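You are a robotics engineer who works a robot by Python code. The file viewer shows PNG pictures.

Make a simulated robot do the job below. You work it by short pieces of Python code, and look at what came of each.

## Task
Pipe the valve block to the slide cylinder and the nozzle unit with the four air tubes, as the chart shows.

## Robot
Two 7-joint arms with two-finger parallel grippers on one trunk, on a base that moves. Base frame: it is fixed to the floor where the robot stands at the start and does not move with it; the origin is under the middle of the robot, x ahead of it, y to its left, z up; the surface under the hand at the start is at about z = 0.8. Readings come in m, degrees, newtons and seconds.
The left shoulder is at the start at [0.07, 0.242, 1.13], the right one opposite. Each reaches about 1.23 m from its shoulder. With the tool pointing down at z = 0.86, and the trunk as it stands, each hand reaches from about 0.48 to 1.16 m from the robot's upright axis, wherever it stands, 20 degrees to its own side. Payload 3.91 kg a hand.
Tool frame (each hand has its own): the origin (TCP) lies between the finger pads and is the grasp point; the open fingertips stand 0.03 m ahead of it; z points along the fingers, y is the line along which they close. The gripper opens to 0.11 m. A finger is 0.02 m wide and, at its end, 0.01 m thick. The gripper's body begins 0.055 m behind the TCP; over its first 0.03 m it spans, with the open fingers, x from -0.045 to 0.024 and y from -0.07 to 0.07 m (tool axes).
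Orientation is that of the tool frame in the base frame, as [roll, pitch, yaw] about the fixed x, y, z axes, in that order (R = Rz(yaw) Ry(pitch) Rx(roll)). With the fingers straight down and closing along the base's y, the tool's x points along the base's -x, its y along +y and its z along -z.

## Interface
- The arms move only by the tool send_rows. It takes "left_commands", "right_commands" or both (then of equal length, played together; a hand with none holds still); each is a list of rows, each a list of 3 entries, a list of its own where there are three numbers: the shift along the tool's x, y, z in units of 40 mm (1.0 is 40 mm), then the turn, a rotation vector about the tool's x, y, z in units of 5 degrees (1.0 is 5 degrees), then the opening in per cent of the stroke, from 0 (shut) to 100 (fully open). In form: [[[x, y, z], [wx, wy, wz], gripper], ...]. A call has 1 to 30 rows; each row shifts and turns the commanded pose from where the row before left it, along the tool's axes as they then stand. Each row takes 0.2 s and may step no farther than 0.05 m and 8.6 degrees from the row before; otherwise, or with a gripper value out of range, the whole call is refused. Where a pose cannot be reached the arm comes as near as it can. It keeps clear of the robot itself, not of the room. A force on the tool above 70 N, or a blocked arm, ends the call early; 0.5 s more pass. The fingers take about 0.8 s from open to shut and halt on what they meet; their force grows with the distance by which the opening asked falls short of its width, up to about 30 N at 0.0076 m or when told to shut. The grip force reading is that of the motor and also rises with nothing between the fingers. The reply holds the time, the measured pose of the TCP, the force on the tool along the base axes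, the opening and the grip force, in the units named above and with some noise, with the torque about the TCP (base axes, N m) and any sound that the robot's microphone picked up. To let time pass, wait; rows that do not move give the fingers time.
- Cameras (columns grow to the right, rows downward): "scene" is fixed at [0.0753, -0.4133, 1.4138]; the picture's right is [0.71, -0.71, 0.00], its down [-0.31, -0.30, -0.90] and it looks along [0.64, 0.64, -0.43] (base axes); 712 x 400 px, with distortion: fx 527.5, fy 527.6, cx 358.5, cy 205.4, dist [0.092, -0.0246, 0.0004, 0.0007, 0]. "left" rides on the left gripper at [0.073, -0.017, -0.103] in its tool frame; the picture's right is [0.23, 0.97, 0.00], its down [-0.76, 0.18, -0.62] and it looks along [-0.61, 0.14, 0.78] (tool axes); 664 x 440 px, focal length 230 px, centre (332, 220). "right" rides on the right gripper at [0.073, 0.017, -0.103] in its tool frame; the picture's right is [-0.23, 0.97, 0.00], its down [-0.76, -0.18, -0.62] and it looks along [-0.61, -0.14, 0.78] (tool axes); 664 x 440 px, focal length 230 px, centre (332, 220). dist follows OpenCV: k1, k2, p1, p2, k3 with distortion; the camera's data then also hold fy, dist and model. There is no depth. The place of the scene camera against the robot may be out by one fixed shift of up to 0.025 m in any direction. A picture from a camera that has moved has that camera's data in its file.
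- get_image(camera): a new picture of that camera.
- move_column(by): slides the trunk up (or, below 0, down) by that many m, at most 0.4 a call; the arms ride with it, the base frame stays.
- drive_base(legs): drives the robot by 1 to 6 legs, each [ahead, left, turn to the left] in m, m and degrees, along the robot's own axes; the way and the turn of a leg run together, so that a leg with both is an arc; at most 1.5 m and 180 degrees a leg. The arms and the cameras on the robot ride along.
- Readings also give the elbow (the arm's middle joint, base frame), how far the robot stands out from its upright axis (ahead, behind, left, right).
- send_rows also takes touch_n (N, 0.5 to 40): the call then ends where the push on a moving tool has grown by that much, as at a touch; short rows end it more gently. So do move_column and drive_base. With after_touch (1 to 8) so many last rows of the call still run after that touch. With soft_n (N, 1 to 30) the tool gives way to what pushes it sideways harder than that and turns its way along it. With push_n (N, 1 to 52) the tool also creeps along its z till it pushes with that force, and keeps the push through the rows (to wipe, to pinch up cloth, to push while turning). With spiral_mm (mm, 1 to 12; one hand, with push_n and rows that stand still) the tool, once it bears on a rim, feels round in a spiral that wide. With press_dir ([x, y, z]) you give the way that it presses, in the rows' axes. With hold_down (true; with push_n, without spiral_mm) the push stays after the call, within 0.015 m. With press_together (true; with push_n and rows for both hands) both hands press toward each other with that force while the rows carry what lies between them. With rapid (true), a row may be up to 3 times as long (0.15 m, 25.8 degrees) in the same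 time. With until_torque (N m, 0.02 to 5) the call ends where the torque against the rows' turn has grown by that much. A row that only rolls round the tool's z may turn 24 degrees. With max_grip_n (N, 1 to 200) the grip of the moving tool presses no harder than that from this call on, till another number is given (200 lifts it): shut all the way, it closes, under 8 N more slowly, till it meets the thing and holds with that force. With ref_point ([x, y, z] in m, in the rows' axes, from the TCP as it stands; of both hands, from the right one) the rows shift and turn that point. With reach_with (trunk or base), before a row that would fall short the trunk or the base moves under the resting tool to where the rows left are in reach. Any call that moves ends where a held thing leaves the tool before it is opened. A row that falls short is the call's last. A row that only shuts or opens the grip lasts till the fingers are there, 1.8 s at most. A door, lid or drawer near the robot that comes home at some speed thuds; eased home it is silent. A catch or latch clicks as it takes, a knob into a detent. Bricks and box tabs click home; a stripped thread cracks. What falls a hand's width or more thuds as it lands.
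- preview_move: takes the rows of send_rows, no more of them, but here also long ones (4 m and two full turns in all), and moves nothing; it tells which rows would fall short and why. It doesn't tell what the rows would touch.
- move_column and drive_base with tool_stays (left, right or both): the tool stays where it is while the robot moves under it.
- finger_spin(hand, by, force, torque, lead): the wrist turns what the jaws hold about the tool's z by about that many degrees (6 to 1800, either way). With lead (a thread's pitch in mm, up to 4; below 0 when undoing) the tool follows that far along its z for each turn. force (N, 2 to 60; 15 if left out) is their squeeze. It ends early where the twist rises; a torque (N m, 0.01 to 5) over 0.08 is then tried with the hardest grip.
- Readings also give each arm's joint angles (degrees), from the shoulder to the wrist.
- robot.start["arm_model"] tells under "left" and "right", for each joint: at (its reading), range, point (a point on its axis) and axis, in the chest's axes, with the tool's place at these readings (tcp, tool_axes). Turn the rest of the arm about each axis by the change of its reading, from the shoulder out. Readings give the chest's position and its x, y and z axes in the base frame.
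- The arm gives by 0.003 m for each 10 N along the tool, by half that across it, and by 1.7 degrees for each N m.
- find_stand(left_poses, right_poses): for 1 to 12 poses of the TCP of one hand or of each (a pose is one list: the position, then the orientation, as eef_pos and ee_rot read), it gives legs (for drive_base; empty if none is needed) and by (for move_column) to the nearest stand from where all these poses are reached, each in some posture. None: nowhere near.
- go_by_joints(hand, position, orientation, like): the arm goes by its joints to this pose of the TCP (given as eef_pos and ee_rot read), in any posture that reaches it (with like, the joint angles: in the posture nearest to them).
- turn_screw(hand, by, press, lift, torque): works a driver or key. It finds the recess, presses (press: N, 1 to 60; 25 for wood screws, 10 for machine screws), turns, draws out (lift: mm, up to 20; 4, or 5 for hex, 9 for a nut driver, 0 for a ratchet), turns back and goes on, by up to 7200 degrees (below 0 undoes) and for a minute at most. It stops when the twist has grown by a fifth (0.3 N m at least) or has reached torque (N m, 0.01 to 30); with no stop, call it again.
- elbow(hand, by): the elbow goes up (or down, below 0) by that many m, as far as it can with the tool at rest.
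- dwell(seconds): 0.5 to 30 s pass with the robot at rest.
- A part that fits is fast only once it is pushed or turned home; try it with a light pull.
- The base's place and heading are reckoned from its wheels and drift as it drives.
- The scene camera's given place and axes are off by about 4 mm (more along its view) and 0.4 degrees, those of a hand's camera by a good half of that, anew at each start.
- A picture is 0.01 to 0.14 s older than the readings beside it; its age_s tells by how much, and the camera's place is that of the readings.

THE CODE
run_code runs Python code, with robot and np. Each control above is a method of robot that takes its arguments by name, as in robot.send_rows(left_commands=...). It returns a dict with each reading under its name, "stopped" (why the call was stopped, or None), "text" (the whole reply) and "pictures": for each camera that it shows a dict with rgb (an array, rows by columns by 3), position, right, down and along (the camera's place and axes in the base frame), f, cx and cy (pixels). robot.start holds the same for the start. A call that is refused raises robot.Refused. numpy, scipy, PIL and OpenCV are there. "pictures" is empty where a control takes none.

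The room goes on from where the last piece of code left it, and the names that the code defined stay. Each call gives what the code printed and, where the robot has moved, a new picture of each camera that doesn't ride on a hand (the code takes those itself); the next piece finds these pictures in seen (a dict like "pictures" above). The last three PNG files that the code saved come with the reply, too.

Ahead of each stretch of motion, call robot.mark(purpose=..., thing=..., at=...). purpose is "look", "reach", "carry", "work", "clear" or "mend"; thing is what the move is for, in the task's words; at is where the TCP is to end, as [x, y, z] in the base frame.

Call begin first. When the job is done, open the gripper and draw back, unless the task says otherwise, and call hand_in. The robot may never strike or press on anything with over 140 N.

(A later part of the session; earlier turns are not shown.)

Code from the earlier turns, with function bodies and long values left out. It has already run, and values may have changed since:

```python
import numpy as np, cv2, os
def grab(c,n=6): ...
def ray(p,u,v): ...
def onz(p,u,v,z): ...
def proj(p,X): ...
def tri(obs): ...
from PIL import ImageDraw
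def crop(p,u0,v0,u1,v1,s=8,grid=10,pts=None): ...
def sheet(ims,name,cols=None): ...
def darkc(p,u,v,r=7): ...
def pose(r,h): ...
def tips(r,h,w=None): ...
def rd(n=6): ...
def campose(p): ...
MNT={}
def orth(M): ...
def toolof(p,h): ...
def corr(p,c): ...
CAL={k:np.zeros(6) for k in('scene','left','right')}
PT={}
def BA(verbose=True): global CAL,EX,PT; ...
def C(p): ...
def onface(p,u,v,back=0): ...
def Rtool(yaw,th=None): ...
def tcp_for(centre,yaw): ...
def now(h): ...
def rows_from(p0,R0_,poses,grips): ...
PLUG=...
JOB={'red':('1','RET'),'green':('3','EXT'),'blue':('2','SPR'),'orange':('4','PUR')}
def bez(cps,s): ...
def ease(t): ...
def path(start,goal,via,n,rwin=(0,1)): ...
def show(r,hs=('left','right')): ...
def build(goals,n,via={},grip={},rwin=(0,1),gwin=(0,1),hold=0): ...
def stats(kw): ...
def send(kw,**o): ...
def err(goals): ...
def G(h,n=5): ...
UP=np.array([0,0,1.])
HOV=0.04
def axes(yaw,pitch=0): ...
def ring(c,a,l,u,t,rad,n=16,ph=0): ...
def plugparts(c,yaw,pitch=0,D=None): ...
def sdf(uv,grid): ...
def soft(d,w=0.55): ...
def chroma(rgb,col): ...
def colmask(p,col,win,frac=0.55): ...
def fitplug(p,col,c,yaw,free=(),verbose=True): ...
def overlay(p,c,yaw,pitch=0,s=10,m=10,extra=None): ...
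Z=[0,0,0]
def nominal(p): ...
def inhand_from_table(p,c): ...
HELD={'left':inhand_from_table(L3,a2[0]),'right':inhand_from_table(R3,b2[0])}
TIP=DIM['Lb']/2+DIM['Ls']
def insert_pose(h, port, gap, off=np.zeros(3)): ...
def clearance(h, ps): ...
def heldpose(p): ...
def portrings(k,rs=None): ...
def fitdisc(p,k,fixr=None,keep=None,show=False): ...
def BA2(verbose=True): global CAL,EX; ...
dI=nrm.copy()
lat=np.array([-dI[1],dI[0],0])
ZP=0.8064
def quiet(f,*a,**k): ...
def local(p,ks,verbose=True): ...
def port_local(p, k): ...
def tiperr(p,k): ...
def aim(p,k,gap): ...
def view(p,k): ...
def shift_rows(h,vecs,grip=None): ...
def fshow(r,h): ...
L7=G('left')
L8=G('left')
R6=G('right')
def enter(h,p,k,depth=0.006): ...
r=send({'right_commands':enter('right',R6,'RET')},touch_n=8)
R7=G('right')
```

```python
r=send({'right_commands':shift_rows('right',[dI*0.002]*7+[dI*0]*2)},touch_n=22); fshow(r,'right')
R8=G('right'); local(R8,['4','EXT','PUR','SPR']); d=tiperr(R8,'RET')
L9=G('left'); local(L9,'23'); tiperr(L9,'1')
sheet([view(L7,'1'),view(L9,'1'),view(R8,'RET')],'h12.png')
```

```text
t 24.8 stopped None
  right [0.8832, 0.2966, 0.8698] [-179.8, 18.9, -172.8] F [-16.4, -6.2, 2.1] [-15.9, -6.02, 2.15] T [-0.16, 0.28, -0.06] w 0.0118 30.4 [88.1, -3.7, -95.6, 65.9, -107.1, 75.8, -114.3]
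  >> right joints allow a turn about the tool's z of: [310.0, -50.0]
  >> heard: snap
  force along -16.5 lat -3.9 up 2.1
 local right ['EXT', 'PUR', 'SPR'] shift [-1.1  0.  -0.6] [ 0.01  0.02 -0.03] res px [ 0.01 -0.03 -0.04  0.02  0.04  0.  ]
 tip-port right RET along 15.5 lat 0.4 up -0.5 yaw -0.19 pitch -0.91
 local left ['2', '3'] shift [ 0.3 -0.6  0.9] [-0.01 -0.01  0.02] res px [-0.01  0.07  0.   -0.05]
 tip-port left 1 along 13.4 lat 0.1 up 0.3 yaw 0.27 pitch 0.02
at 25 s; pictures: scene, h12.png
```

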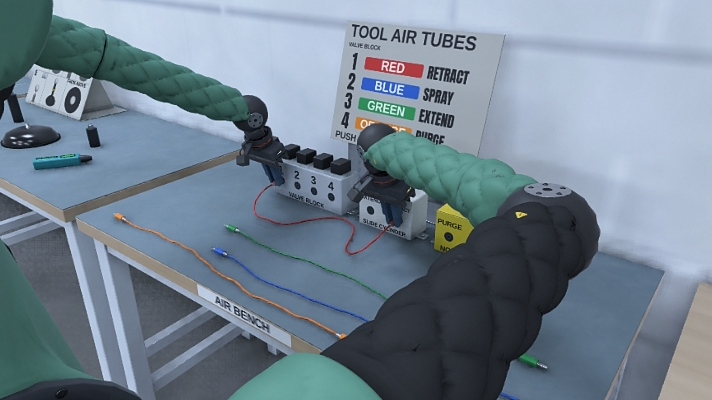

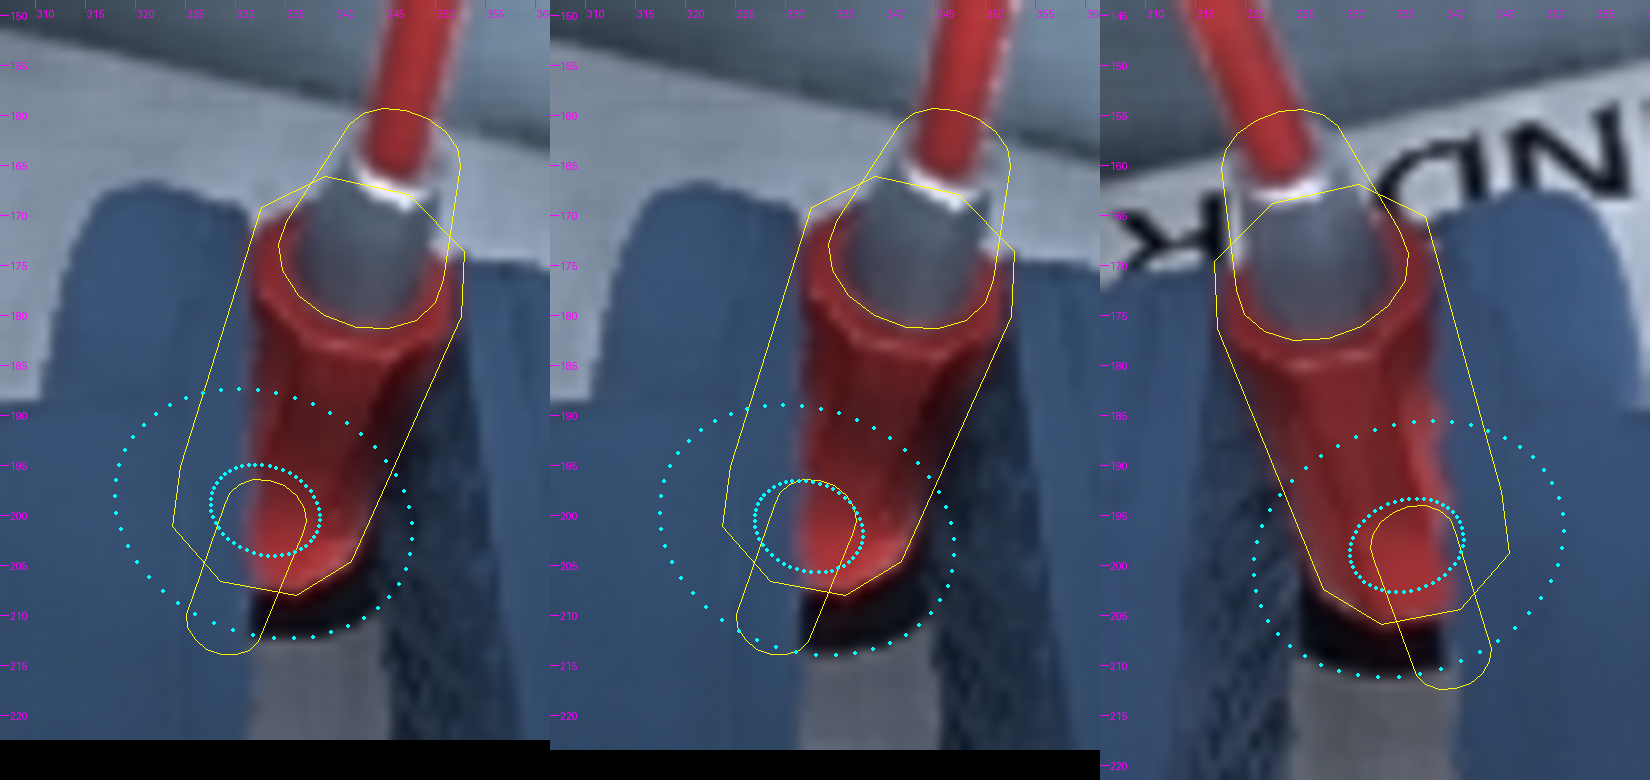

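```python
robot.mark(purpose='work',thing='light pull on the red plug in RETRACT',at=list(map(float,now('right')[0])))
r=send({'right_commands':shift_rows('right',[-dI*0.002]*4+[dI*0]*3)}); fshow(r,'right')
R9=G('right'); local(R9,['EXT','PUR','SPR']); d=tiperr(R9,'RET')
```

```text
t 26.3 stopped None
  right [0.8832, 0.2942, 0.8696] [179.9, 19.9, -173.0] F [7.7, 1.8, 1.9] [6.14, 1.35, 2.43] T [0.05, -0.19, 0.05] w 0.0118 29.9 [88.3, -3.2, -95.8, 67.3, -108.1, 75.1, -113.1]
  >> right joints allow a turn about the tool's z of: [310.0, -60.0]
  force along 6.3 lat 0.6 up 2.4
 local right ['EXT', 'PUR', 'SPR'] shift [-0.4  0.  -1.3] [ 0.01  0.04 -0.07] res px [-0.   -0.05 -0.05  0.03  0.06  0.02]
 tip-port right RET along 15.4 lat 0.3 up -0.4 yaw -0.22 pitch 0.12
at 26 s; pictures: scene
```

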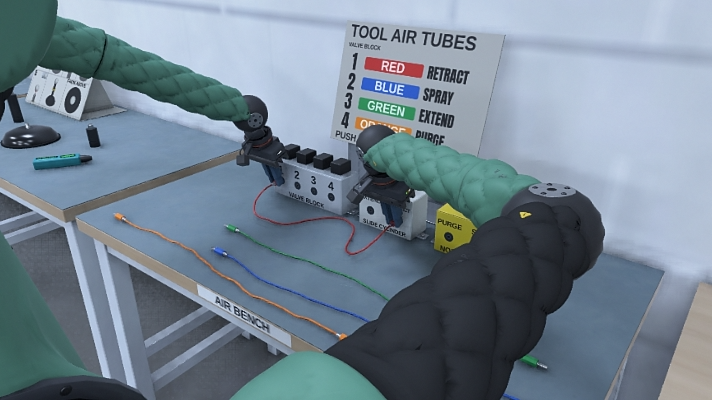

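```python
robot.mark(purpose='mend',thing='press the red plug home again in port 1',at=list(map(float,now('left')[0]+dI*0.002)))
r=send({'left_commands':shift_rows('left',[dI*0.0018]*4+[dI*0]*3),'right_commands':shift_rows('right',[dI*0.001]*2+[dI*0]*5)}); fshow(r,'left'); fshow(r,'right')
L9=G('left'); local(L9,'23'); tiperr(L9,'1')
R9=G('right'); local(R9,['EXT','PUR','SPR']); d=tiperr(R9,'RET')
```

```text
t 27.8 stopped None
  left [0.8359, 0.6677, 0.8694] [179.9, 19.5, -172.5] F [-20.7, -2.8, 3.5] [-20.61, -2.06, 3.52] T [-0.02, 0.29, -0.06] w 0.0117 30.4 [-52.0, 120.5, 25.1, 86.2, 103.8, -43.5, 23.3]
  right [0.8833, 0.2942, 0.8697] [-180.0, 19.7, -172.8] F [3.2, 1.2, 1.4] [3.73, 0.78, 0.92] T [0.03, -0.1, 0.04] w 0.0118 30.0 [88.1, -3.4, -95.8, 66.7, -107.9, 75.1, -113.6]
  >> left joints allow a turn about the tool's z of: [190.0, -180.0]
  >> right joints allow a turn about the tool's z of: [310.0, -50.0]
  force along -20.7 lat 0.6 up 3.5
  force along 3.8 lat 0.3 up 0.9
 local left ['2', '3'] shift [ 0.5 -1.4  0. ] [-0.   -0.01  0.01] res px [-0.04  0.02  0.02 -0.02]
 tip-port left 1 along 15.1 lat 0.2 up 0.3 yaw 0.22 pitch -0.76
 local right ['EXT', 'PUR', 'SPR'] shift [ 0.6  1.1 -0.7] [0.01 0.04 0.  ] res px [ 0.   -0.01 -0.02  0.03  0.03 -0.03]
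 tip-port right RET along 15.3 lat 0.3 up -0.3 yaw -0.08 pitch -0.03
at 28 s; pictures: scene
```

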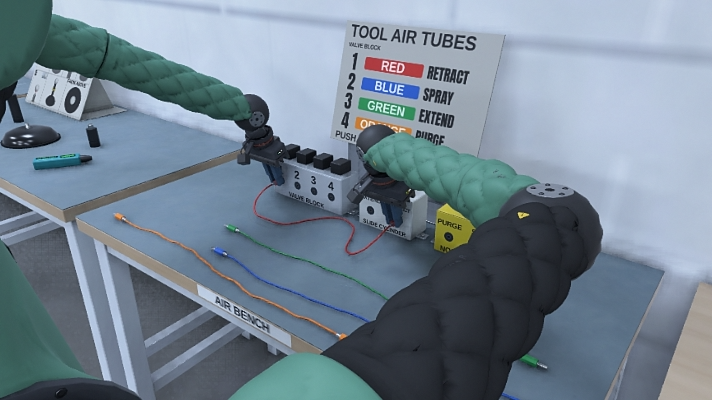

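```python
robot.mark(purpose='work',thing='light pull on the red plug in port 1',at=list(map(float,now('left')[0])))
r=send({'left_commands':shift_rows('left',[-dI*0.0021]*4+[dI*0]*3)}); fshow(r,'left')
L9=G('left'); local(L9,'23'); tiperr(L9,'1')
Sn=G('scene',8); crop(Sn,90,150,500,400,3,20).save('h13.png')
```

```text
t 29.3 stopped None
  left [0.8363, 0.6683, 0.869] [-180.0, 20.5, -172.5] F [5.0, 2.1, 1.0] [3.5, 1.69, 1.04] T [0.03, -0.15, 0.01] w 0.0117 29.9 [-51.1, 120.0, 24.5, 87.3, 102.3, -42.5, 24.5]
  >> left joints allow a turn about the tool's z of: [190.0, -180.0]
  force along 3.7 lat 1.2 up 1.0
 local left ['2', '3'] shift [ 0.2 -0.4 -0.6] [ 0.01  0.   -0.  ] res px [-0.02 -0.02  0.01  0.01]
 tip-port left 1 along 15.4 lat 0.1 up 0.3 yaw 0.08 pitch 0.34
at 29 s; pictures: scene, h13.png
```

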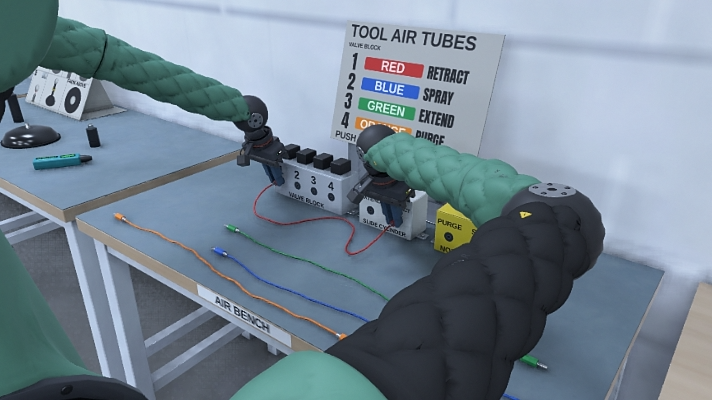

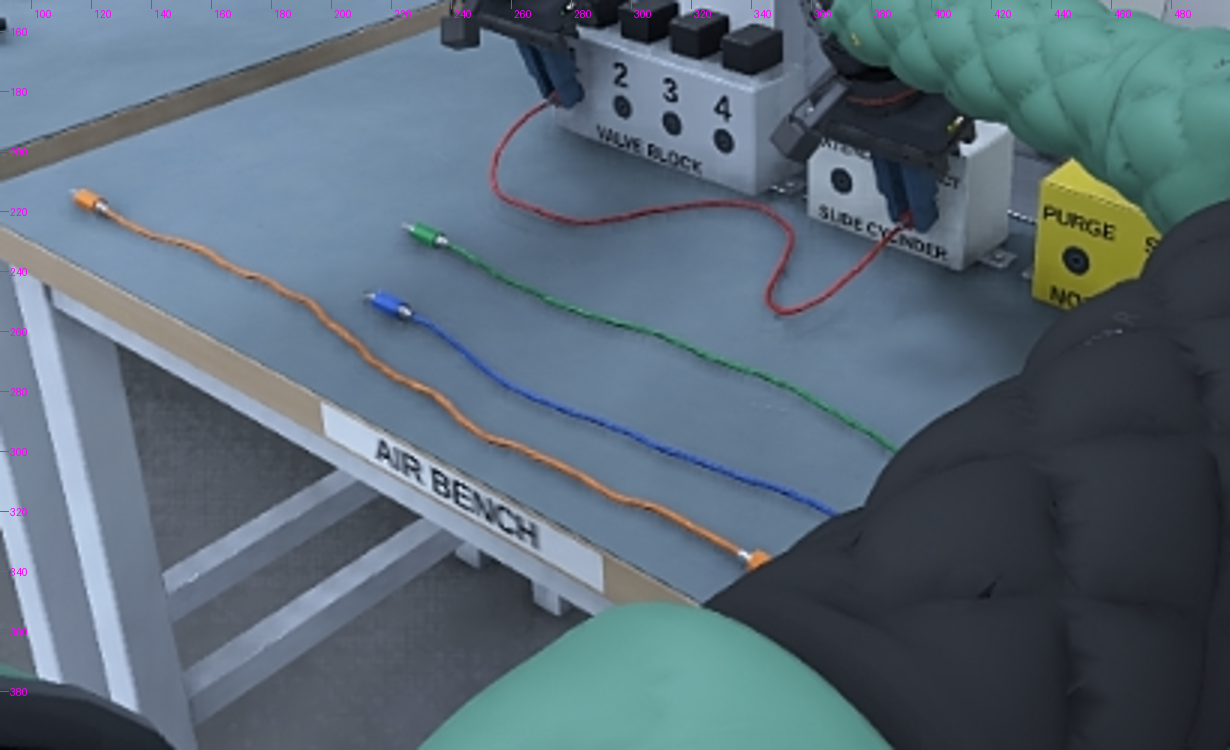

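```python
def bodyclear(ps,tipv=None):
    pts=[np.array([x,y,z]) for x in(-.045,.024) for y in(-.07,.07) for z in(-.055,-.085)]+[np.array([x,y,.03]) for x in(-.01,.01) for y in(-.027,.027)]
    if tipv is not None: pts.append(tipv)
    out=[]
    for q,Q in ps:
        W=[q+Q@t for t in pts]; W=[w for w in W if w[2]<0.955 and 0.03<w[1]<0.75]
        out.append(round(float(min([(PT['1']-w)@dI for w in W]+[0.999]))*1000))
    return out
def hover_goals(col):
    g={}
    for i,h in enumerate(('left','right')):
        c,y=PLUG[col][i]; p,R=tcp_for(np.r_[c[:2],ZP],y); g[h]=(p+UP*HOV,R)
    return g
def leave_to(col,n=22,extra={}):
    goals=hover_goals(col); s={h:now(h) for h in goals}
    via={h:[s[h][0]+UP*0.08-dI*0.045]+extra.get(h,[s[h][0]+UP*0.07-dI*0.13])+[goals[h][0]+UP*0.07] for h in goals}
    kw=build(goals,n,via,rwin=(0.12,1)); stats(kw); print(robot.preview_move(**kw)['text'])
    for h in goals: print(h,bodyclear(path(s[h],goals[h],via[h],n,(0.12,1))))
    return goals,kw
PLUG['green']=((PT['p_gL'],97),(PT['p_gR'],-83))
robot.mark(purpose='clear',thing='red tube',at=list(map(float,now('left')[0])))
r=send({'left_commands':[[Z,Z,30]],'right_commands':[[Z,Z,30]]})
L10,R10=G('left'),G('right')
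sheet([crop(L10,280,140,390,250,6),crop(R10,280,140,390,250,6)],'h14.png')
goals,kw=leave_to('green')
```

```text
t 30.8 stopped None
  left [0.8368, 0.6665, 0.8691] [-180.0, 20.5, -172.4] F [-0.1, 0.0, -0.6] [-0.11, 0.88, 0.43] T [-0.02, -0.02, 0.01] w 0.0328 0.0 [-51.3, 120.0, 24.6, 87.2, 102.4, -42.4, 24.5]
  right [0.8825, 0.295, 0.8692] [-180.0, 19.6, -172.8] F [0.1, 0.1, 0.4] [1.3, 0.02, 0.66] T [0.0, -0.02, 0.0] w 0.0327 0.0 [88.3, -3.2, -95.8, 67.3, -108.0, 75.3, -113.2]
  >> left joints allow a turn about the tool's z of: [190.0, -180.0]
  >> right joints allow a turn about the tool's z of: [310.0, -50.0]
left_commands 22 max step 16.4 mm 6.0 deg
right_commands 22 max step 30.9 mm 6.1 deg
every row is in reach
left [4, 8, 12, 21, 28, 36, 47, 58, 71, 85, 100, 114, 129, 142, 155, 166, 154, 154, 153, 145, 147, 148]
right [6, 13, 27, 40, 56, 71, 85, 98, 110, 120, 130, 139, 147, 155, 999, 999, 999, 999, 999, 999, 999, 999]
at 31 s; pictures: scene, h14.png
```

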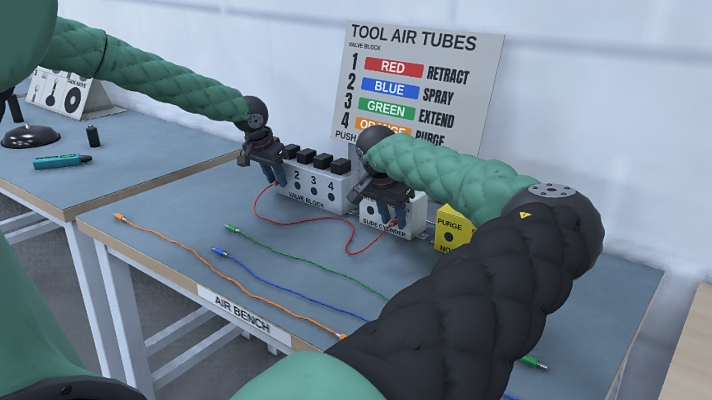

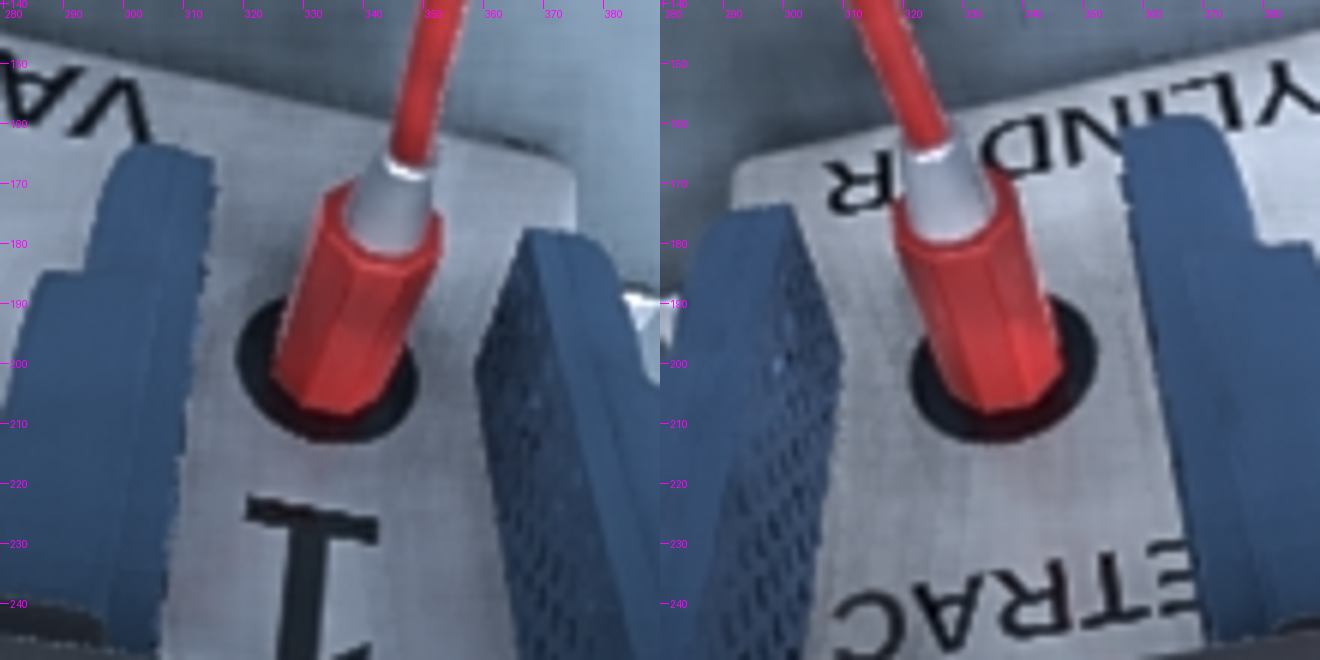

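```python
def hover(col,goals,kw):
    robot.mark(purpose='reach',thing=f'both ends of the {col} tube',at=list(map(float,goals['left'][0])))
    r=send(kw); err(goals)
    P_={h:G(h) for h in('left','right')}; F={}
    for i,h in enumerate(P_):
        c,y=PLUG[col][i]; F[h]=fitplug(P_[h],col,np.r_[c[:2],ZP],y)
    sheet([overlay(P_[h],*F[h],s=8,m=14) for h in P_],f'{col}_hov.png')
    sheet([crop(P_[h],0,0,664,280,2,50) for h in P_],f'{col}_hovw.png',1)
    return P_,F
PH,FH=hover('green',goals,kw)
```

```text
t 35.6 stopped None
  left [0.6502, 0.5825, 0.8737] [179.9, 19.9, -82.9] F [0.1, -0.2, 0.0] None T [0.02, -0.02, -0.04] w 0.0328 0.0 [-36.2, 125.2, 8.6, 112.0, 90.6, -64.4, 136.4]
  right [0.7405, -0.1135, 0.8719] [-179.8, 20.0, 97.1] F [-0.5, 0.2, 0.6] None T [-0.01, 0.01, -0.03] w 0.0327 0.1 [88.7, 33.8, -96.1, 106.2, -101.6, 101.9, -24.9]
  >> left joints allow a turn about the tool's z of: [300.0, -40.0]
  >> right joints allow a turn about the tool's z of: [200.0, -140.0]
 err left [-1.8 -2.1  1.2] [-0.34  0.01 -0.06]
 err right [-2.4 -1.6  1.7] [-0.07  0.15  0.16]
green [650.33 591.44  97.43] cost 5.7
green [ 739.49 -124.68  -83.26] cost 4.9
at 36 s; pictures: scene, green_hov.png, green_hovw.png
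```

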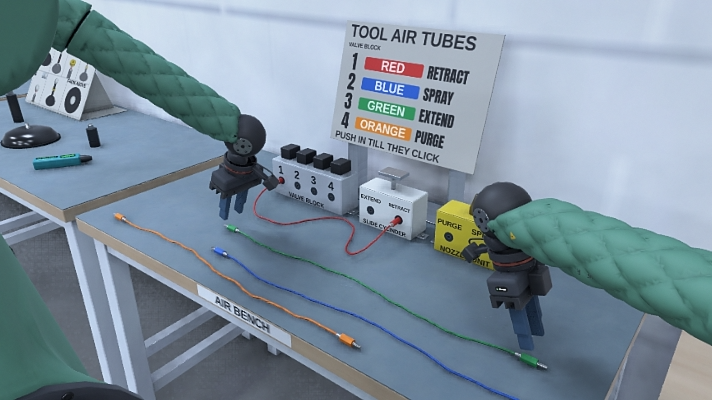

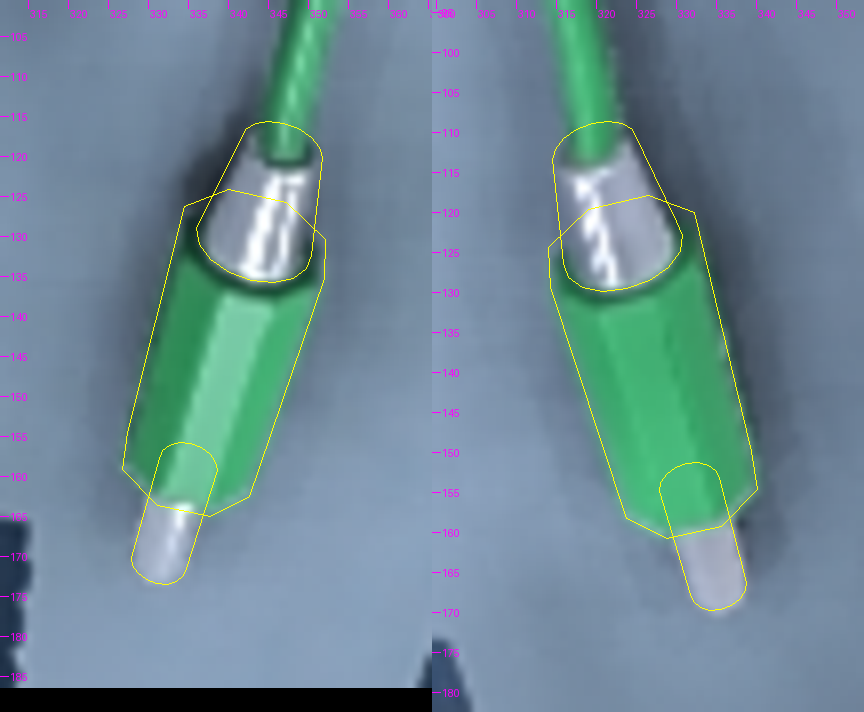

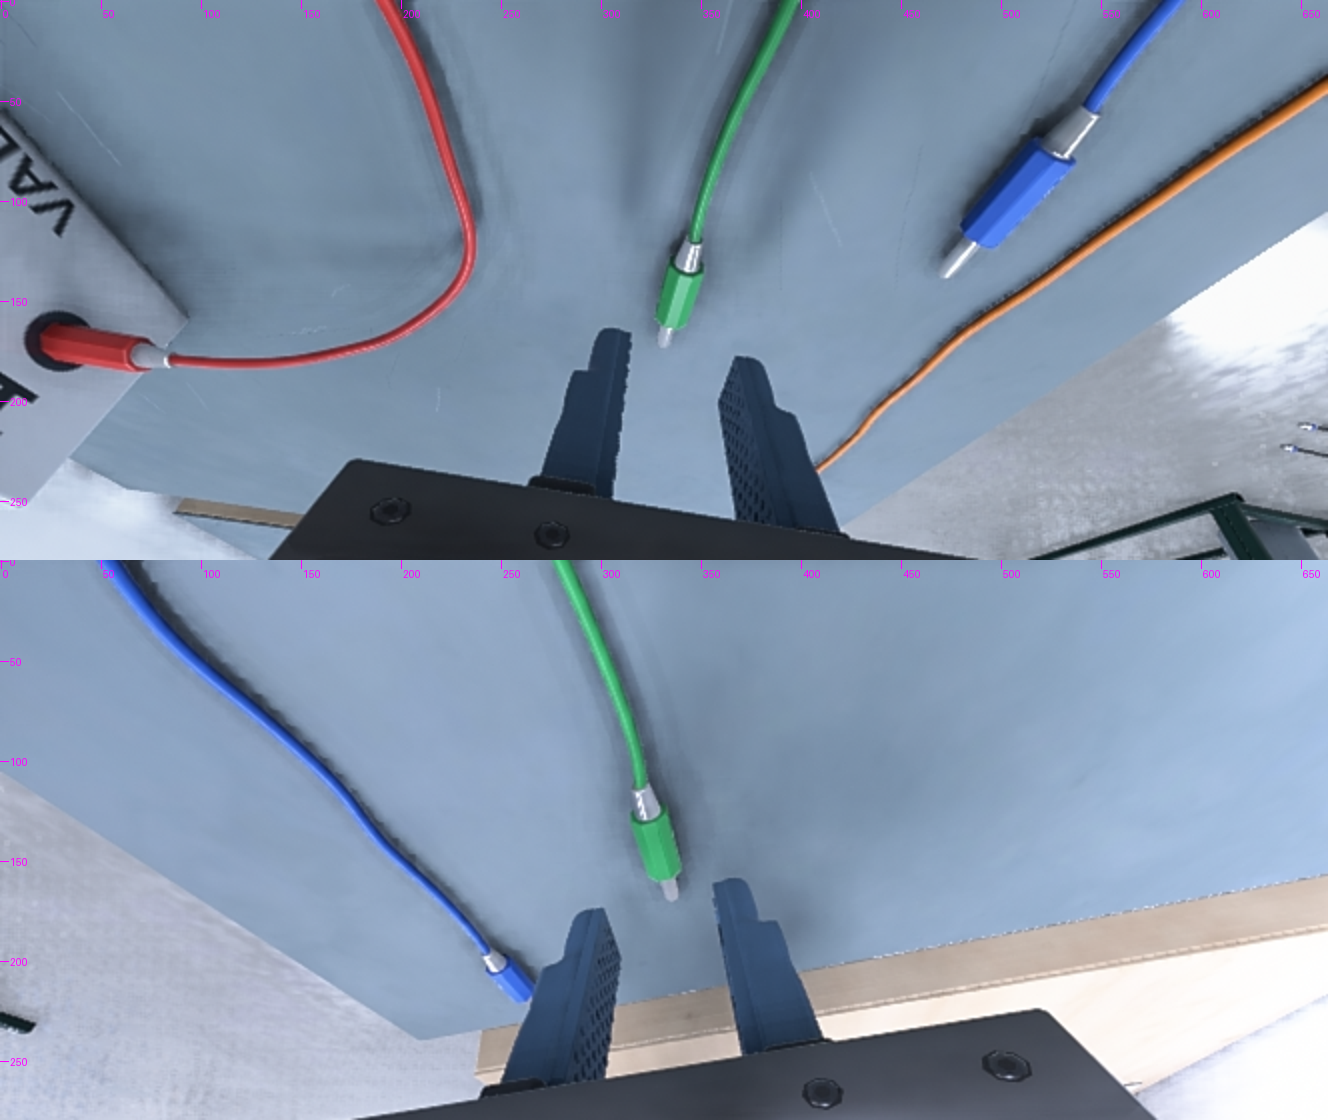

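```python
def grasp(col,F):
    goals={h:tcp_for(*F[h]) for h in F}
    kw=build(goals,6)
    robot.mark(purpose='reach',thing=f'both plugs of the {col} tube',at=list(map(float,goals['left'][0])))
    r=send(kw); err(goals)
    P2={h:G(h) for h in F}; F2={h:fitplug(P2[h],col,*F[h]) for h in F}
    ok=True
    for h in F:
        tp,tR=toolof(P2[h],h); g=tR.T@(F2[h][0]-tp); print(' in tool',h,(g*1000).round(1))
        if abs(g[1])>0.004 or abs(g[2]-0.028)>0.0025 or abs(g[0]+0.002)>0.003: ok=False
    if not ok: print('NOT shut'); return P2,F2,None
    r=send({'left_commands':[[Z,Z,0]],'right_commands':[[Z,Z,0]]})
    P3={h:G(h) for h in F}
    for h in F: HELD[h]=inhand_from_table(P3[h],F2[h][0])
    print(HELD)
    sheet([overlay(P3[h],*heldpose(P3[h]),s=9,m=14) for h in F],f'{col}_held.png')
    return P2,F2,P3
P2,F2,P3=grasp('green',FH)
def carry_plan(col,n=22,via=None,rwin=(0,1)):
    goals={h:insert_pose(h,k,0.010) for h,k in zip(('left','right'),JOB[col])}
    s={h:now(h) for h in goals}
    via=via(s,goals)
    kw=build(goals,n,via,rwin=rwin); stats(kw); print(robot.preview_move(**kw)['text'])
    ps={h:path(s[h],goals[h],via[h],n,rwin) for h in goals}
    for h in goals: print(h,bodyclear(ps[h],HELD[h][0]+HELD[h][1]*TIP)); print('   z',[round(q[2],3) for q,_ in ps[h]])
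    print([round(float(np.linalg.norm(a_[0]-b_[0])),3) for a_,b_ in zip(ps['left'],ps['right'])])
    return goals,kw
goals,kw=carry_plan('green',22,lambda s,g:{'left':[s['left'][0]+UP*0.08,g['left'][0]-dI*0.08+UP*0.025],'right':[s['right'][0]+UP*0.10,g['right'][0]-dI*0.14+UP*0.08-lat*0.10,g['right'][0]-dI*0.08+UP*0.03]})
```

```text
t 37.2 stopped None
  left [0.6524, 0.5819, 0.8315] [-179.7, 20.2, -82.4] F [0.2, 0.3, 0.3] None T [0.02, -0.02, 0.01] w 0.0328 0.1 [-41.3, 125.6, 9.4, 111.0, 88.1, -61.5, 139.4]
  right [0.7398, -0.1112, 0.832] [179.9, 19.9, 96.7] F [0.6, 1.0, 2.0] None T [0.03, 0.06, 0.04] w 0.0327 0.1 [86.1, 33.5, -97.4, 105.5, -104.3, 99.6, -24.1]
  >> left joints allow a turn about the tool's z of: [310.0, -30.0]
  >> right joints allow a turn about the tool's z of: [200.0, -150.0]
 err left [-0.9  1.6  0.3] [ 0.12 -0.32  0.06]
 err right [-0.5  0.9  0.2] [ 0.14 -0.03 -0.02]
green [650.33 591.8   97.65] cost 7.2
green [ 739.5  -123.56  -83.39] cost 10.3
 in tool left [-0.6 -0.6 28. ]
 in tool right [-1.9  0.5 28.3]
t 37.9 stopped None
  left [0.6529, 0.5818, 0.8313] [179.8, 20.6, -82.5] F [0.6, -0.9, 0.0] [-0.04, -0.14, 0.05] T [0.01, 0.01, 0.0] w 0.0117 29.6 [-41.5, 126.0, 9.5, 110.9, 88.3, -61.8, 139.3]
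  right [0.7394, -0.1114, 0.832] [-180.0, 19.9, 96.7] F [-0.5, 0.6, 3.0] [0.06, 0.82, 3.69] T [0.04, 0.0, 0.0] w 0.0118 29.7 [86.1, 33.5, -97.4, 105.5, -104.2, 99.7, -24.1]
  >> left joints allow a turn about the tool's z of: [310.0, -30.0]
  >> right joints allow a turn about the tool's z of: [200.0, -150.0]
{'left': (array([0.    , 0.    , 0.0264]), array([-0.9375,  0.    ,  0.3481])), 'right': (array([-0.0018,  0.    ,  0.0282]), array([-0.9404,  0.    ,  0.3401]))}
left_commands 22 max step 13.5 mm 5.3 deg
right_commands 22 max step 35.1 mm 5.3 deg
every row is in reach
left [147, 146, 144, 141, 137, 131, 124, 114, 105, 130, 118, 106, 67, 59, 52, 45, 40, 34, 25, 18, 13, 10]
   z [np.float64(0.835), np.float64(0.84), np.float64(0.847), np.float64(0.855), np.float64(0.863), np.float64(0.872), np.float64(0.879), np.float64(0.884), np.float64(0.888), np.float64(0.889), np.float64(0.89), np.float64(0.889), np.float64(0.888), np.float64(0.886), np.float64(0.883), np.float64(0.881), np.float64(0.878), np.float64(0.876), np.float64(0.873), np.float64(0.871), np.float64(0.87), np.float64(0.869)]
right [999, 999, 999, 999, 999, 159, 161, 170, 165, 158, 152, 144, 134, 122, 109, 95, 80, 63, 46, 31, 18, 10]
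   z [np.float64(0.841), np.float64(0.854), np.float64(0.867), np.float64(0.879), np.float64(0.89), np.float64(0.899), np.float64(0.906), np.float64(0.912), np.float64(0.916), np.float64(0.919), np.float64(0.921), np.float64(0.921), np.float64(0.919), np.float64(0.917), np.float64(0.913), np.float64(0.907), np.float64(0.901), np.float64(0.893), np.float64(0.885), np.float64(0.878), np.float64(0.873), np.float64(0.87)]
[0.699, 0.694, 0.681, 0.662, 0.638, 0.609, 0.575, 0.539, 0.501, 0.463, 0.424, 0.386, 0.349, 0.314, 0.282, 0.253, 0.227, 0.207, 0.193, 0.185, 0.182, 0.181]
at 38 s; pictures: scene, green_held.png
```

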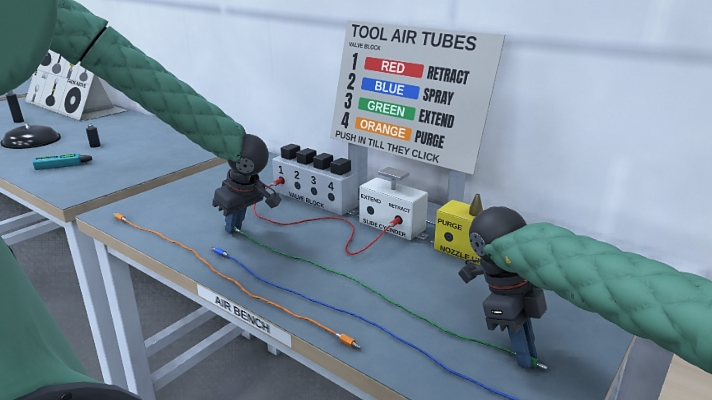

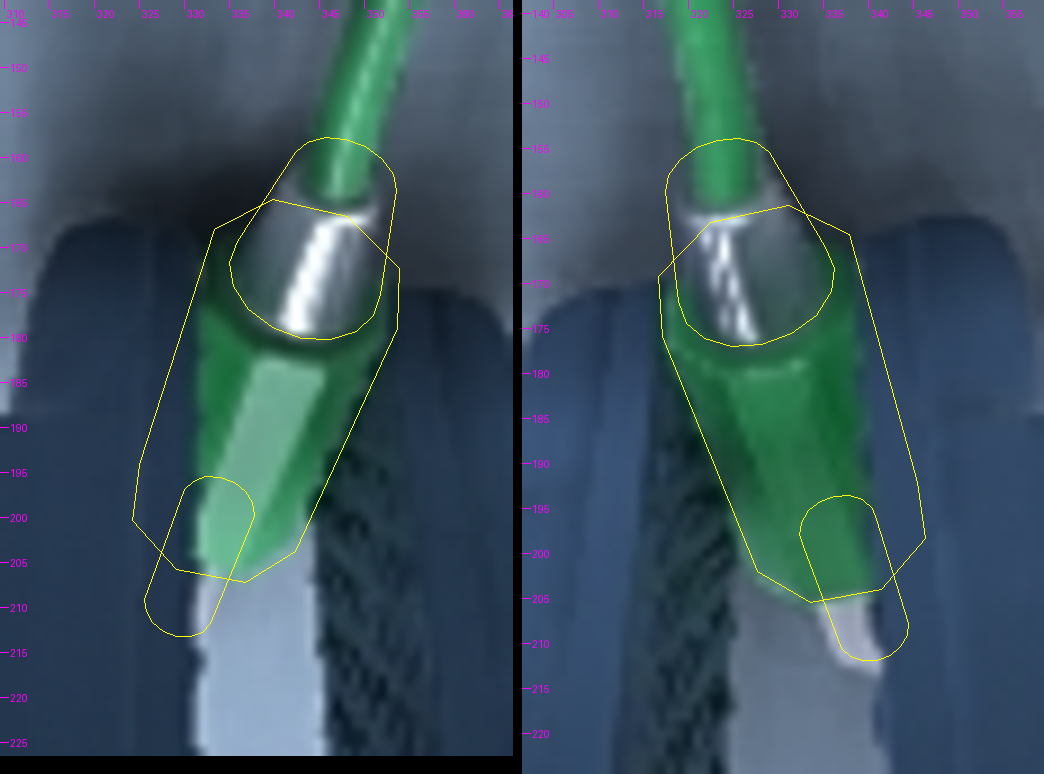

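```python
def slide_up(h,upv):
    # slide the in-hand estimate along the camera's ray to a given height under the TCP
    g,a=HELD[h]; cam=MNT[h][0]+MNT[h][1]@CAL[h][:3]; u=np.array([-a[2],0,a[0]]); u*=-np.sign(u[2])
    d=g-cam; d[1]=0; g2=g+d*(upv-g@u)/(d@u); print(h,'up was',round(g@u*1000,1),'->',(g2*1000).round(1)); HELD[h]=(g2,a)
slide_up('left',-0.0259); slide_up('right',-0.0254)
goals,kw=quiet(carry_plan,'green',22,lambda s,g:{'left':[s['left'][0]+UP*0.09,g['left'][0]-dI*0.08+UP*0.03],'right':[s['right'][0]+UP*0.10+dI*0.02,g['right'][0]-dI*0.12+UP*0.08-lat*0.10,g['right'][0]-dI*0.08+UP*0.03]})
def carry(col,goals,kw):
    robot.mark(purpose='carry',thing=f'{col} tube to port {JOB[col][0]} and '+{'EXT':'EXTEND','SPR':'SPRAY','PUR':'PURGE'}[JOB[col][1]],at=list(map(float,goals['left'][0])))
    r=send(kw); err(goals)
    P_={h:G(h) for h in goals}
    sheet([crop(P_[h],0,0,664,280,2,50) for h in P_],f'{col}_pre.png',1)
    return P_
P4=carry('green',goals,kw)
```

```text
left up was -24.7 -> [-0.9  0.  28. ]
right up was -25.9 -> [-1.4  0.  27.5]
t 42.9 stopped None
  left [0.8269, 0.5491, 0.8725] [179.8, 20.7, -172.7] F [-0.1, -0.5, 0.1] None T [0.03, 0.02, 0.02] w 0.0117 30.0 [-49.7, 125.6, 23.6, 97.5, 94.2, -40.8, 42.2]
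  right [0.8511, 0.3726, 0.8681] [-179.8, 20.2, -173.0] F [0.6, 0.3, -0.3] None T [0.02, 0.0, -0.01] w 0.0117 29.6 [88.5, -10.8, -96.6, 62.0, -107.7, 75.6, -110.8]
  >> left joints allow a turn about the tool's z of: [210.0, -150.0]
  >> right joints allow a turn about the tool's z of: [300.0, -60.0]
 err left [-1.3  0.8  1. ] [-0.   -0.09  0.11]
 err right [4.3 1.  0.4] [-0.05 -0.21 -0.23]
at 43 s; pictures: scene, green_pre.png
```

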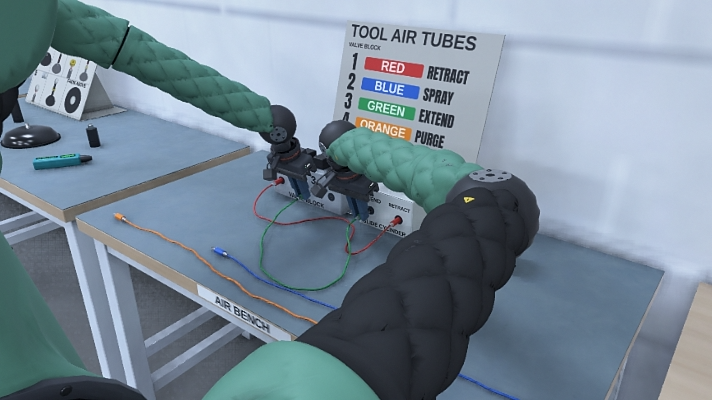

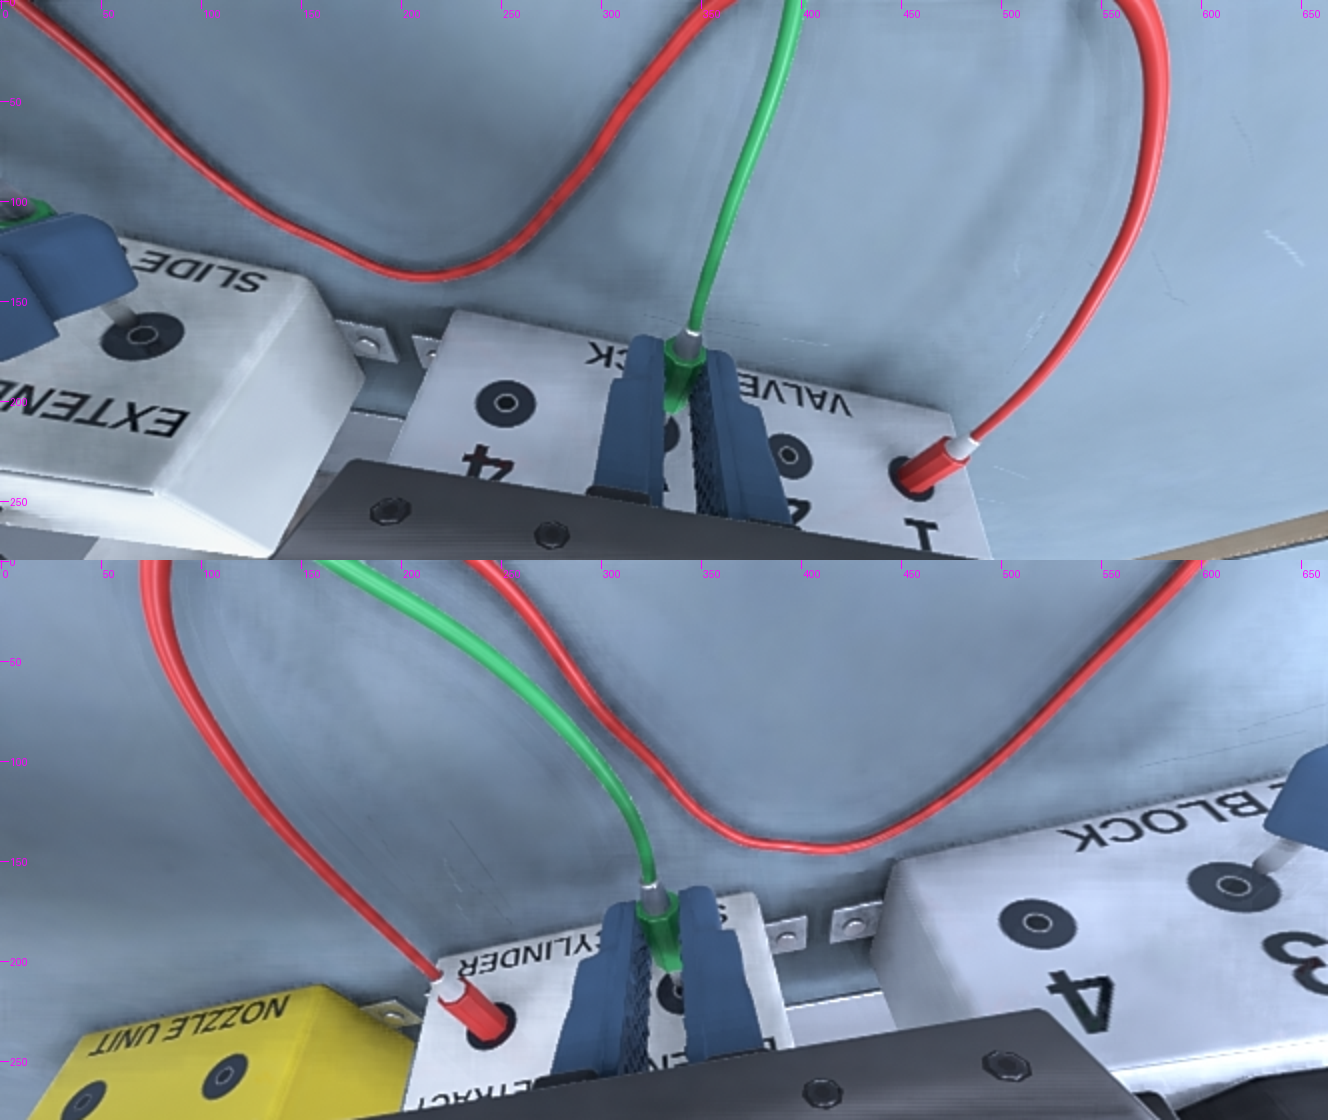

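```python
VIS={'left':['4','EXT'],'right':['4','3','PUR','SPR']}
def measure(P_,col):
    for h,k in zip(('left','right'),JOB[col]):
        if h in P_: local(P_[h],VIS[h]); tiperr(P_[h],k)
measure(P4,'green')
def cross(P_,h,k,s=12):
    # plug of hand h as seen by the other hand's camera
    o='right' if h=='left' else 'left'; c,y,pi=heldpose(P_[h]); c=c-(port_local(P_[h],k)-PT[k])+(port_local(P_[o],k)-PT[k])
    p=P_[o]; pc=C(p); ex=portrings(k,(0.0109,0.004))+port_local(p,k)-PT[k]; sp_=np.vstack(plugparts(c,y,pi)['spi']); al=proj(pc,np.vstack([sp_,ex]))
    u0,v0=(al.min(0)-6).astype(int);u1,v1=(al.max(0)+6).astype(int); im=crop(p,u0,v0,u1,v1,s,5); d=ImageDraw.Draw(im)
    H=cv2.convexHull(proj(pc,sp_).astype(np.float32))[:,0]; H=(H-[u0,v0]+0.5)*s; d.line([tuple(q) for q in np.vstack([H,H[:1]])],fill=(255,255,0))
    for q in (proj(pc,ex)-[u0,v0]+0.5)*s: d.ellipse([q[0]-1,q[1]-1,q[0]+1,q[1]+1],fill=(0,255,255))
    return im
sheet([view(P4['left'],'3'),view(P4['right'],'EXT'),cross(P4,'left','3'),cross(P4,'right','EXT')],'g1.png',2)
```

```text
local left ['4', 'EXT'] shift [ 1.6 -0.4  0.4] [-0.02  0.01 -0.02] res px [-0.03 -0.01  0.02  0.02]
 tip-port left 3 along -9.6 lat 0.4 up 1.5 yaw 0.11 pitch 0.09
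 local right ['4', '3', 'PUR', 'SPR'] shift [-0.5 -0.1 -1. ] [ 0.01  0.01 -0.04] res px [ 0.02 -0.04 -0.02  0.01 -0.06  0.02  0.05 -0.01]
 tip-port right EXT along -6.1 lat 0.3 up -0.5 yaw -0.23 pitch 0.20
at 43 s; pictures: g1.png
```

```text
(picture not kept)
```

```python
BIAS={'left':0.0004*1,'right':-0.0001}
def feed(col,P_,depth=0.006):
    ds={h:quiet(tiperr,P_[h],k) for h,k in zip(('left','right'),JOB[col])}
    n=int(np.ceil(max(-(d@dI)+depth for d in ds.values())/0.0022)); kw={}
    for h,d in ds.items():
        side=d-(d@dI)*dI-lat*BIAS[h]; st_=(-(d@dI)+depth)/n
        v=[dI*st_ for i in range(n)]; v[0]=v[0]-side*0.65; v[1]=v[1]-side*0.35
        kw[h+'_commands']=shift_rows(h,v)
    robot.mark(purpose='work',thing=f'{col} plugs into their ports',at=list(map(float,aim(P_['left'],JOB[col][0],-0.0155)[0])))
    r=send(kw,touch_n=8); fshow(r,'left'); fshow(r,'right')
    Q={h:G(h) for h in ds}; measure(Q,col)
    sheet([view(Q[h],k) for h,k in zip(Q,JOB[col])],f'{col}_feed.png')
    return Q,r
P5,r=feed('green',P4)
```

```text
t 45.0 stopped None
  left [0.8399, 0.551, 0.8706] [180.0, 20.3, -172.4] F [-4.1, -1.1, 0.3] None T [0.0, 0.11, -0.02] w 0.0117 29.9 [-51.5, 126.5, 25.0, 95.0, 96.5, -40.9, 40.2]
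  right [0.8625, 0.3723, 0.8687] [-179.9, 20.0, -172.8] F [-4.8, -1.1, 2.2] None T [0.0, 0.03, -0.02] w 0.0117 30.2 [88.3, -11.5, -96.5, 59.5, -107.2, 75.2, -112.5]
  >> left joints allow a turn about the tool's z of: [210.0, -150.0]
  >> right joints allow a turn about the tool's z of: [300.0, -50.0]
  force along -4.2 lat -0.6 up 0.3
  force along -4.9 lat -0.5 up 2.2
 local left ['4', 'EXT'] shift [-0.3 -1.6  0.6] [ 0.   -0.03 -0.02] res px [-0.01 -0.02 -0.01  0.02]
 tip-port left 3 along 4.6 lat 0.0 up 0.2 yaw 0.21 pitch -0.12
 local right ['4', '3', 'PUR', 'SPR'] shift [-0.1  0.4 -0.9] [0.03 0.05 0.06] res px [ 0.01 -0.02  0.    0.02 -0.05  0.02  0.05 -0.04]
 tip-port right EXT along 4.6 lat 0.3 up -0.2 yaw -0.23 pitch 0.07
at 45 s; pictures: scene, green_feed.png
```

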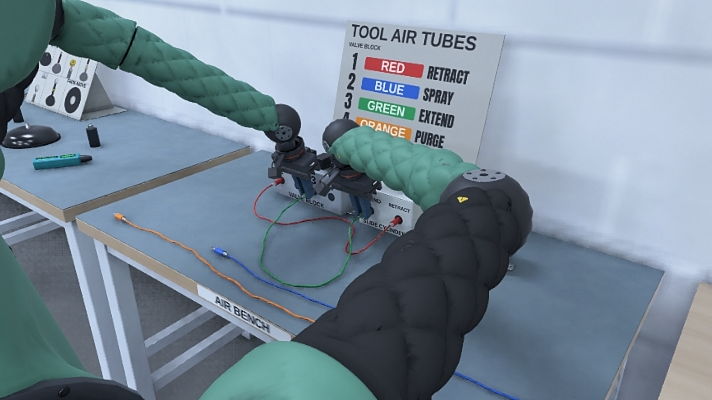

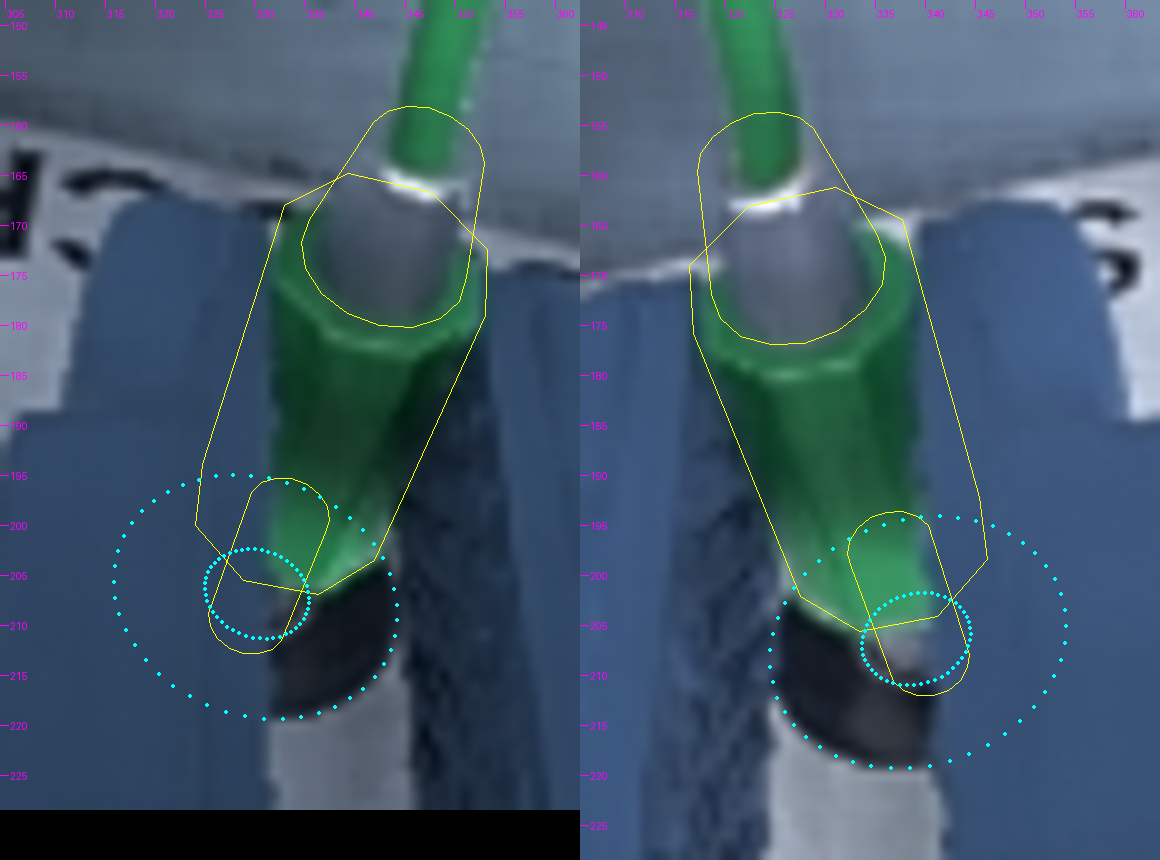

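```python
NAME={'EXT':'EXTEND','SPR':'SPRAY','PUR':'PURGE','RET':'RETRACT'}
def home(col,h,P_):
    k=JOB[col][0 if h=='left' else 1]
    d=quiet(tiperr,P_[h],k)@dI; trav=0.0154-d+0.0033
    robot.mark(purpose='work',thing=f'{col} plug home in port {NAME.get(k,k)}',at=list(map(float,now(h)[0]+dI*(0.0154-d))))
    r=send({h+'_commands':shift_rows(h,[dI*trav/7]*7+[dI*0]*2)},touch_n=22); fshow(r,h)
    return r
r=home('green','left',P5)
if 'snap' in r['text']: r=home('green','right',P5)
fshow(r,'left')
P6={h:G(h) for h in P5}; measure(P6,'green')
sheet([view(P6[h],k) for h,k in zip(P6,JOB['green'])],'green_home.png')
```

```text
t 46.9 stopped None
  left [0.8525, 0.5529, 0.8702] [179.8, 20.0, -172.4] F [-14.8, -1.1, 1.9] [-13.66, -1.31, 2.77] T [-0.01, 0.21, -0.06] w 0.0117 30.0 [-52.9, 127.3, 26.0, 92.9, 98.3, -41.3, 38.5]
  >> left joints allow a turn about the tool's z of: [210.0, -150.0]
  >> heard: snap
  force along -13.7 lat 0.4 up 2.8
t 48.9 stopped None
  right [0.874, 0.3745, 0.8709] [-179.6, 19.3, -172.9] F [-19.3, -8.8, 1.9] [-18.86, -7.39, 1.52] T [-0.16, 0.35, -0.09] w 0.0117 30.2 [88.0, -12.8, -96.2, 55.9, -106.3, 75.3, -115.0]
  >> right joints allow a turn about the tool's z of: [310.0, -50.0]
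  >> heard: snap
  force along -19.6 lat -4.9 up 1.5
  force along -13.7 lat 0.7 up 2.1
 local left ['4'] shift [-0.4 -0.2 -0.5] [ 0.01 -0.    0.  ] res px [ 0.   -0.01]
 tip-port left 3 along 16.2 lat -0.1 up -0.5 yaw 0.22 pitch -0.52
 local right ['4', '3', 'PUR', 'SPR'] shift [ 0.   0.9 -1.1] [0.03 0.08 0.04] res px [-0.14 -0.17  0.11  0.15  0.09 -0.04 -0.04  0.04]
 tip-port right EXT along 14.9 lat 0.1 up -0.1 yaw -0.37 pitch -0.65
at 49 s; pictures: scene, green_home.png
```

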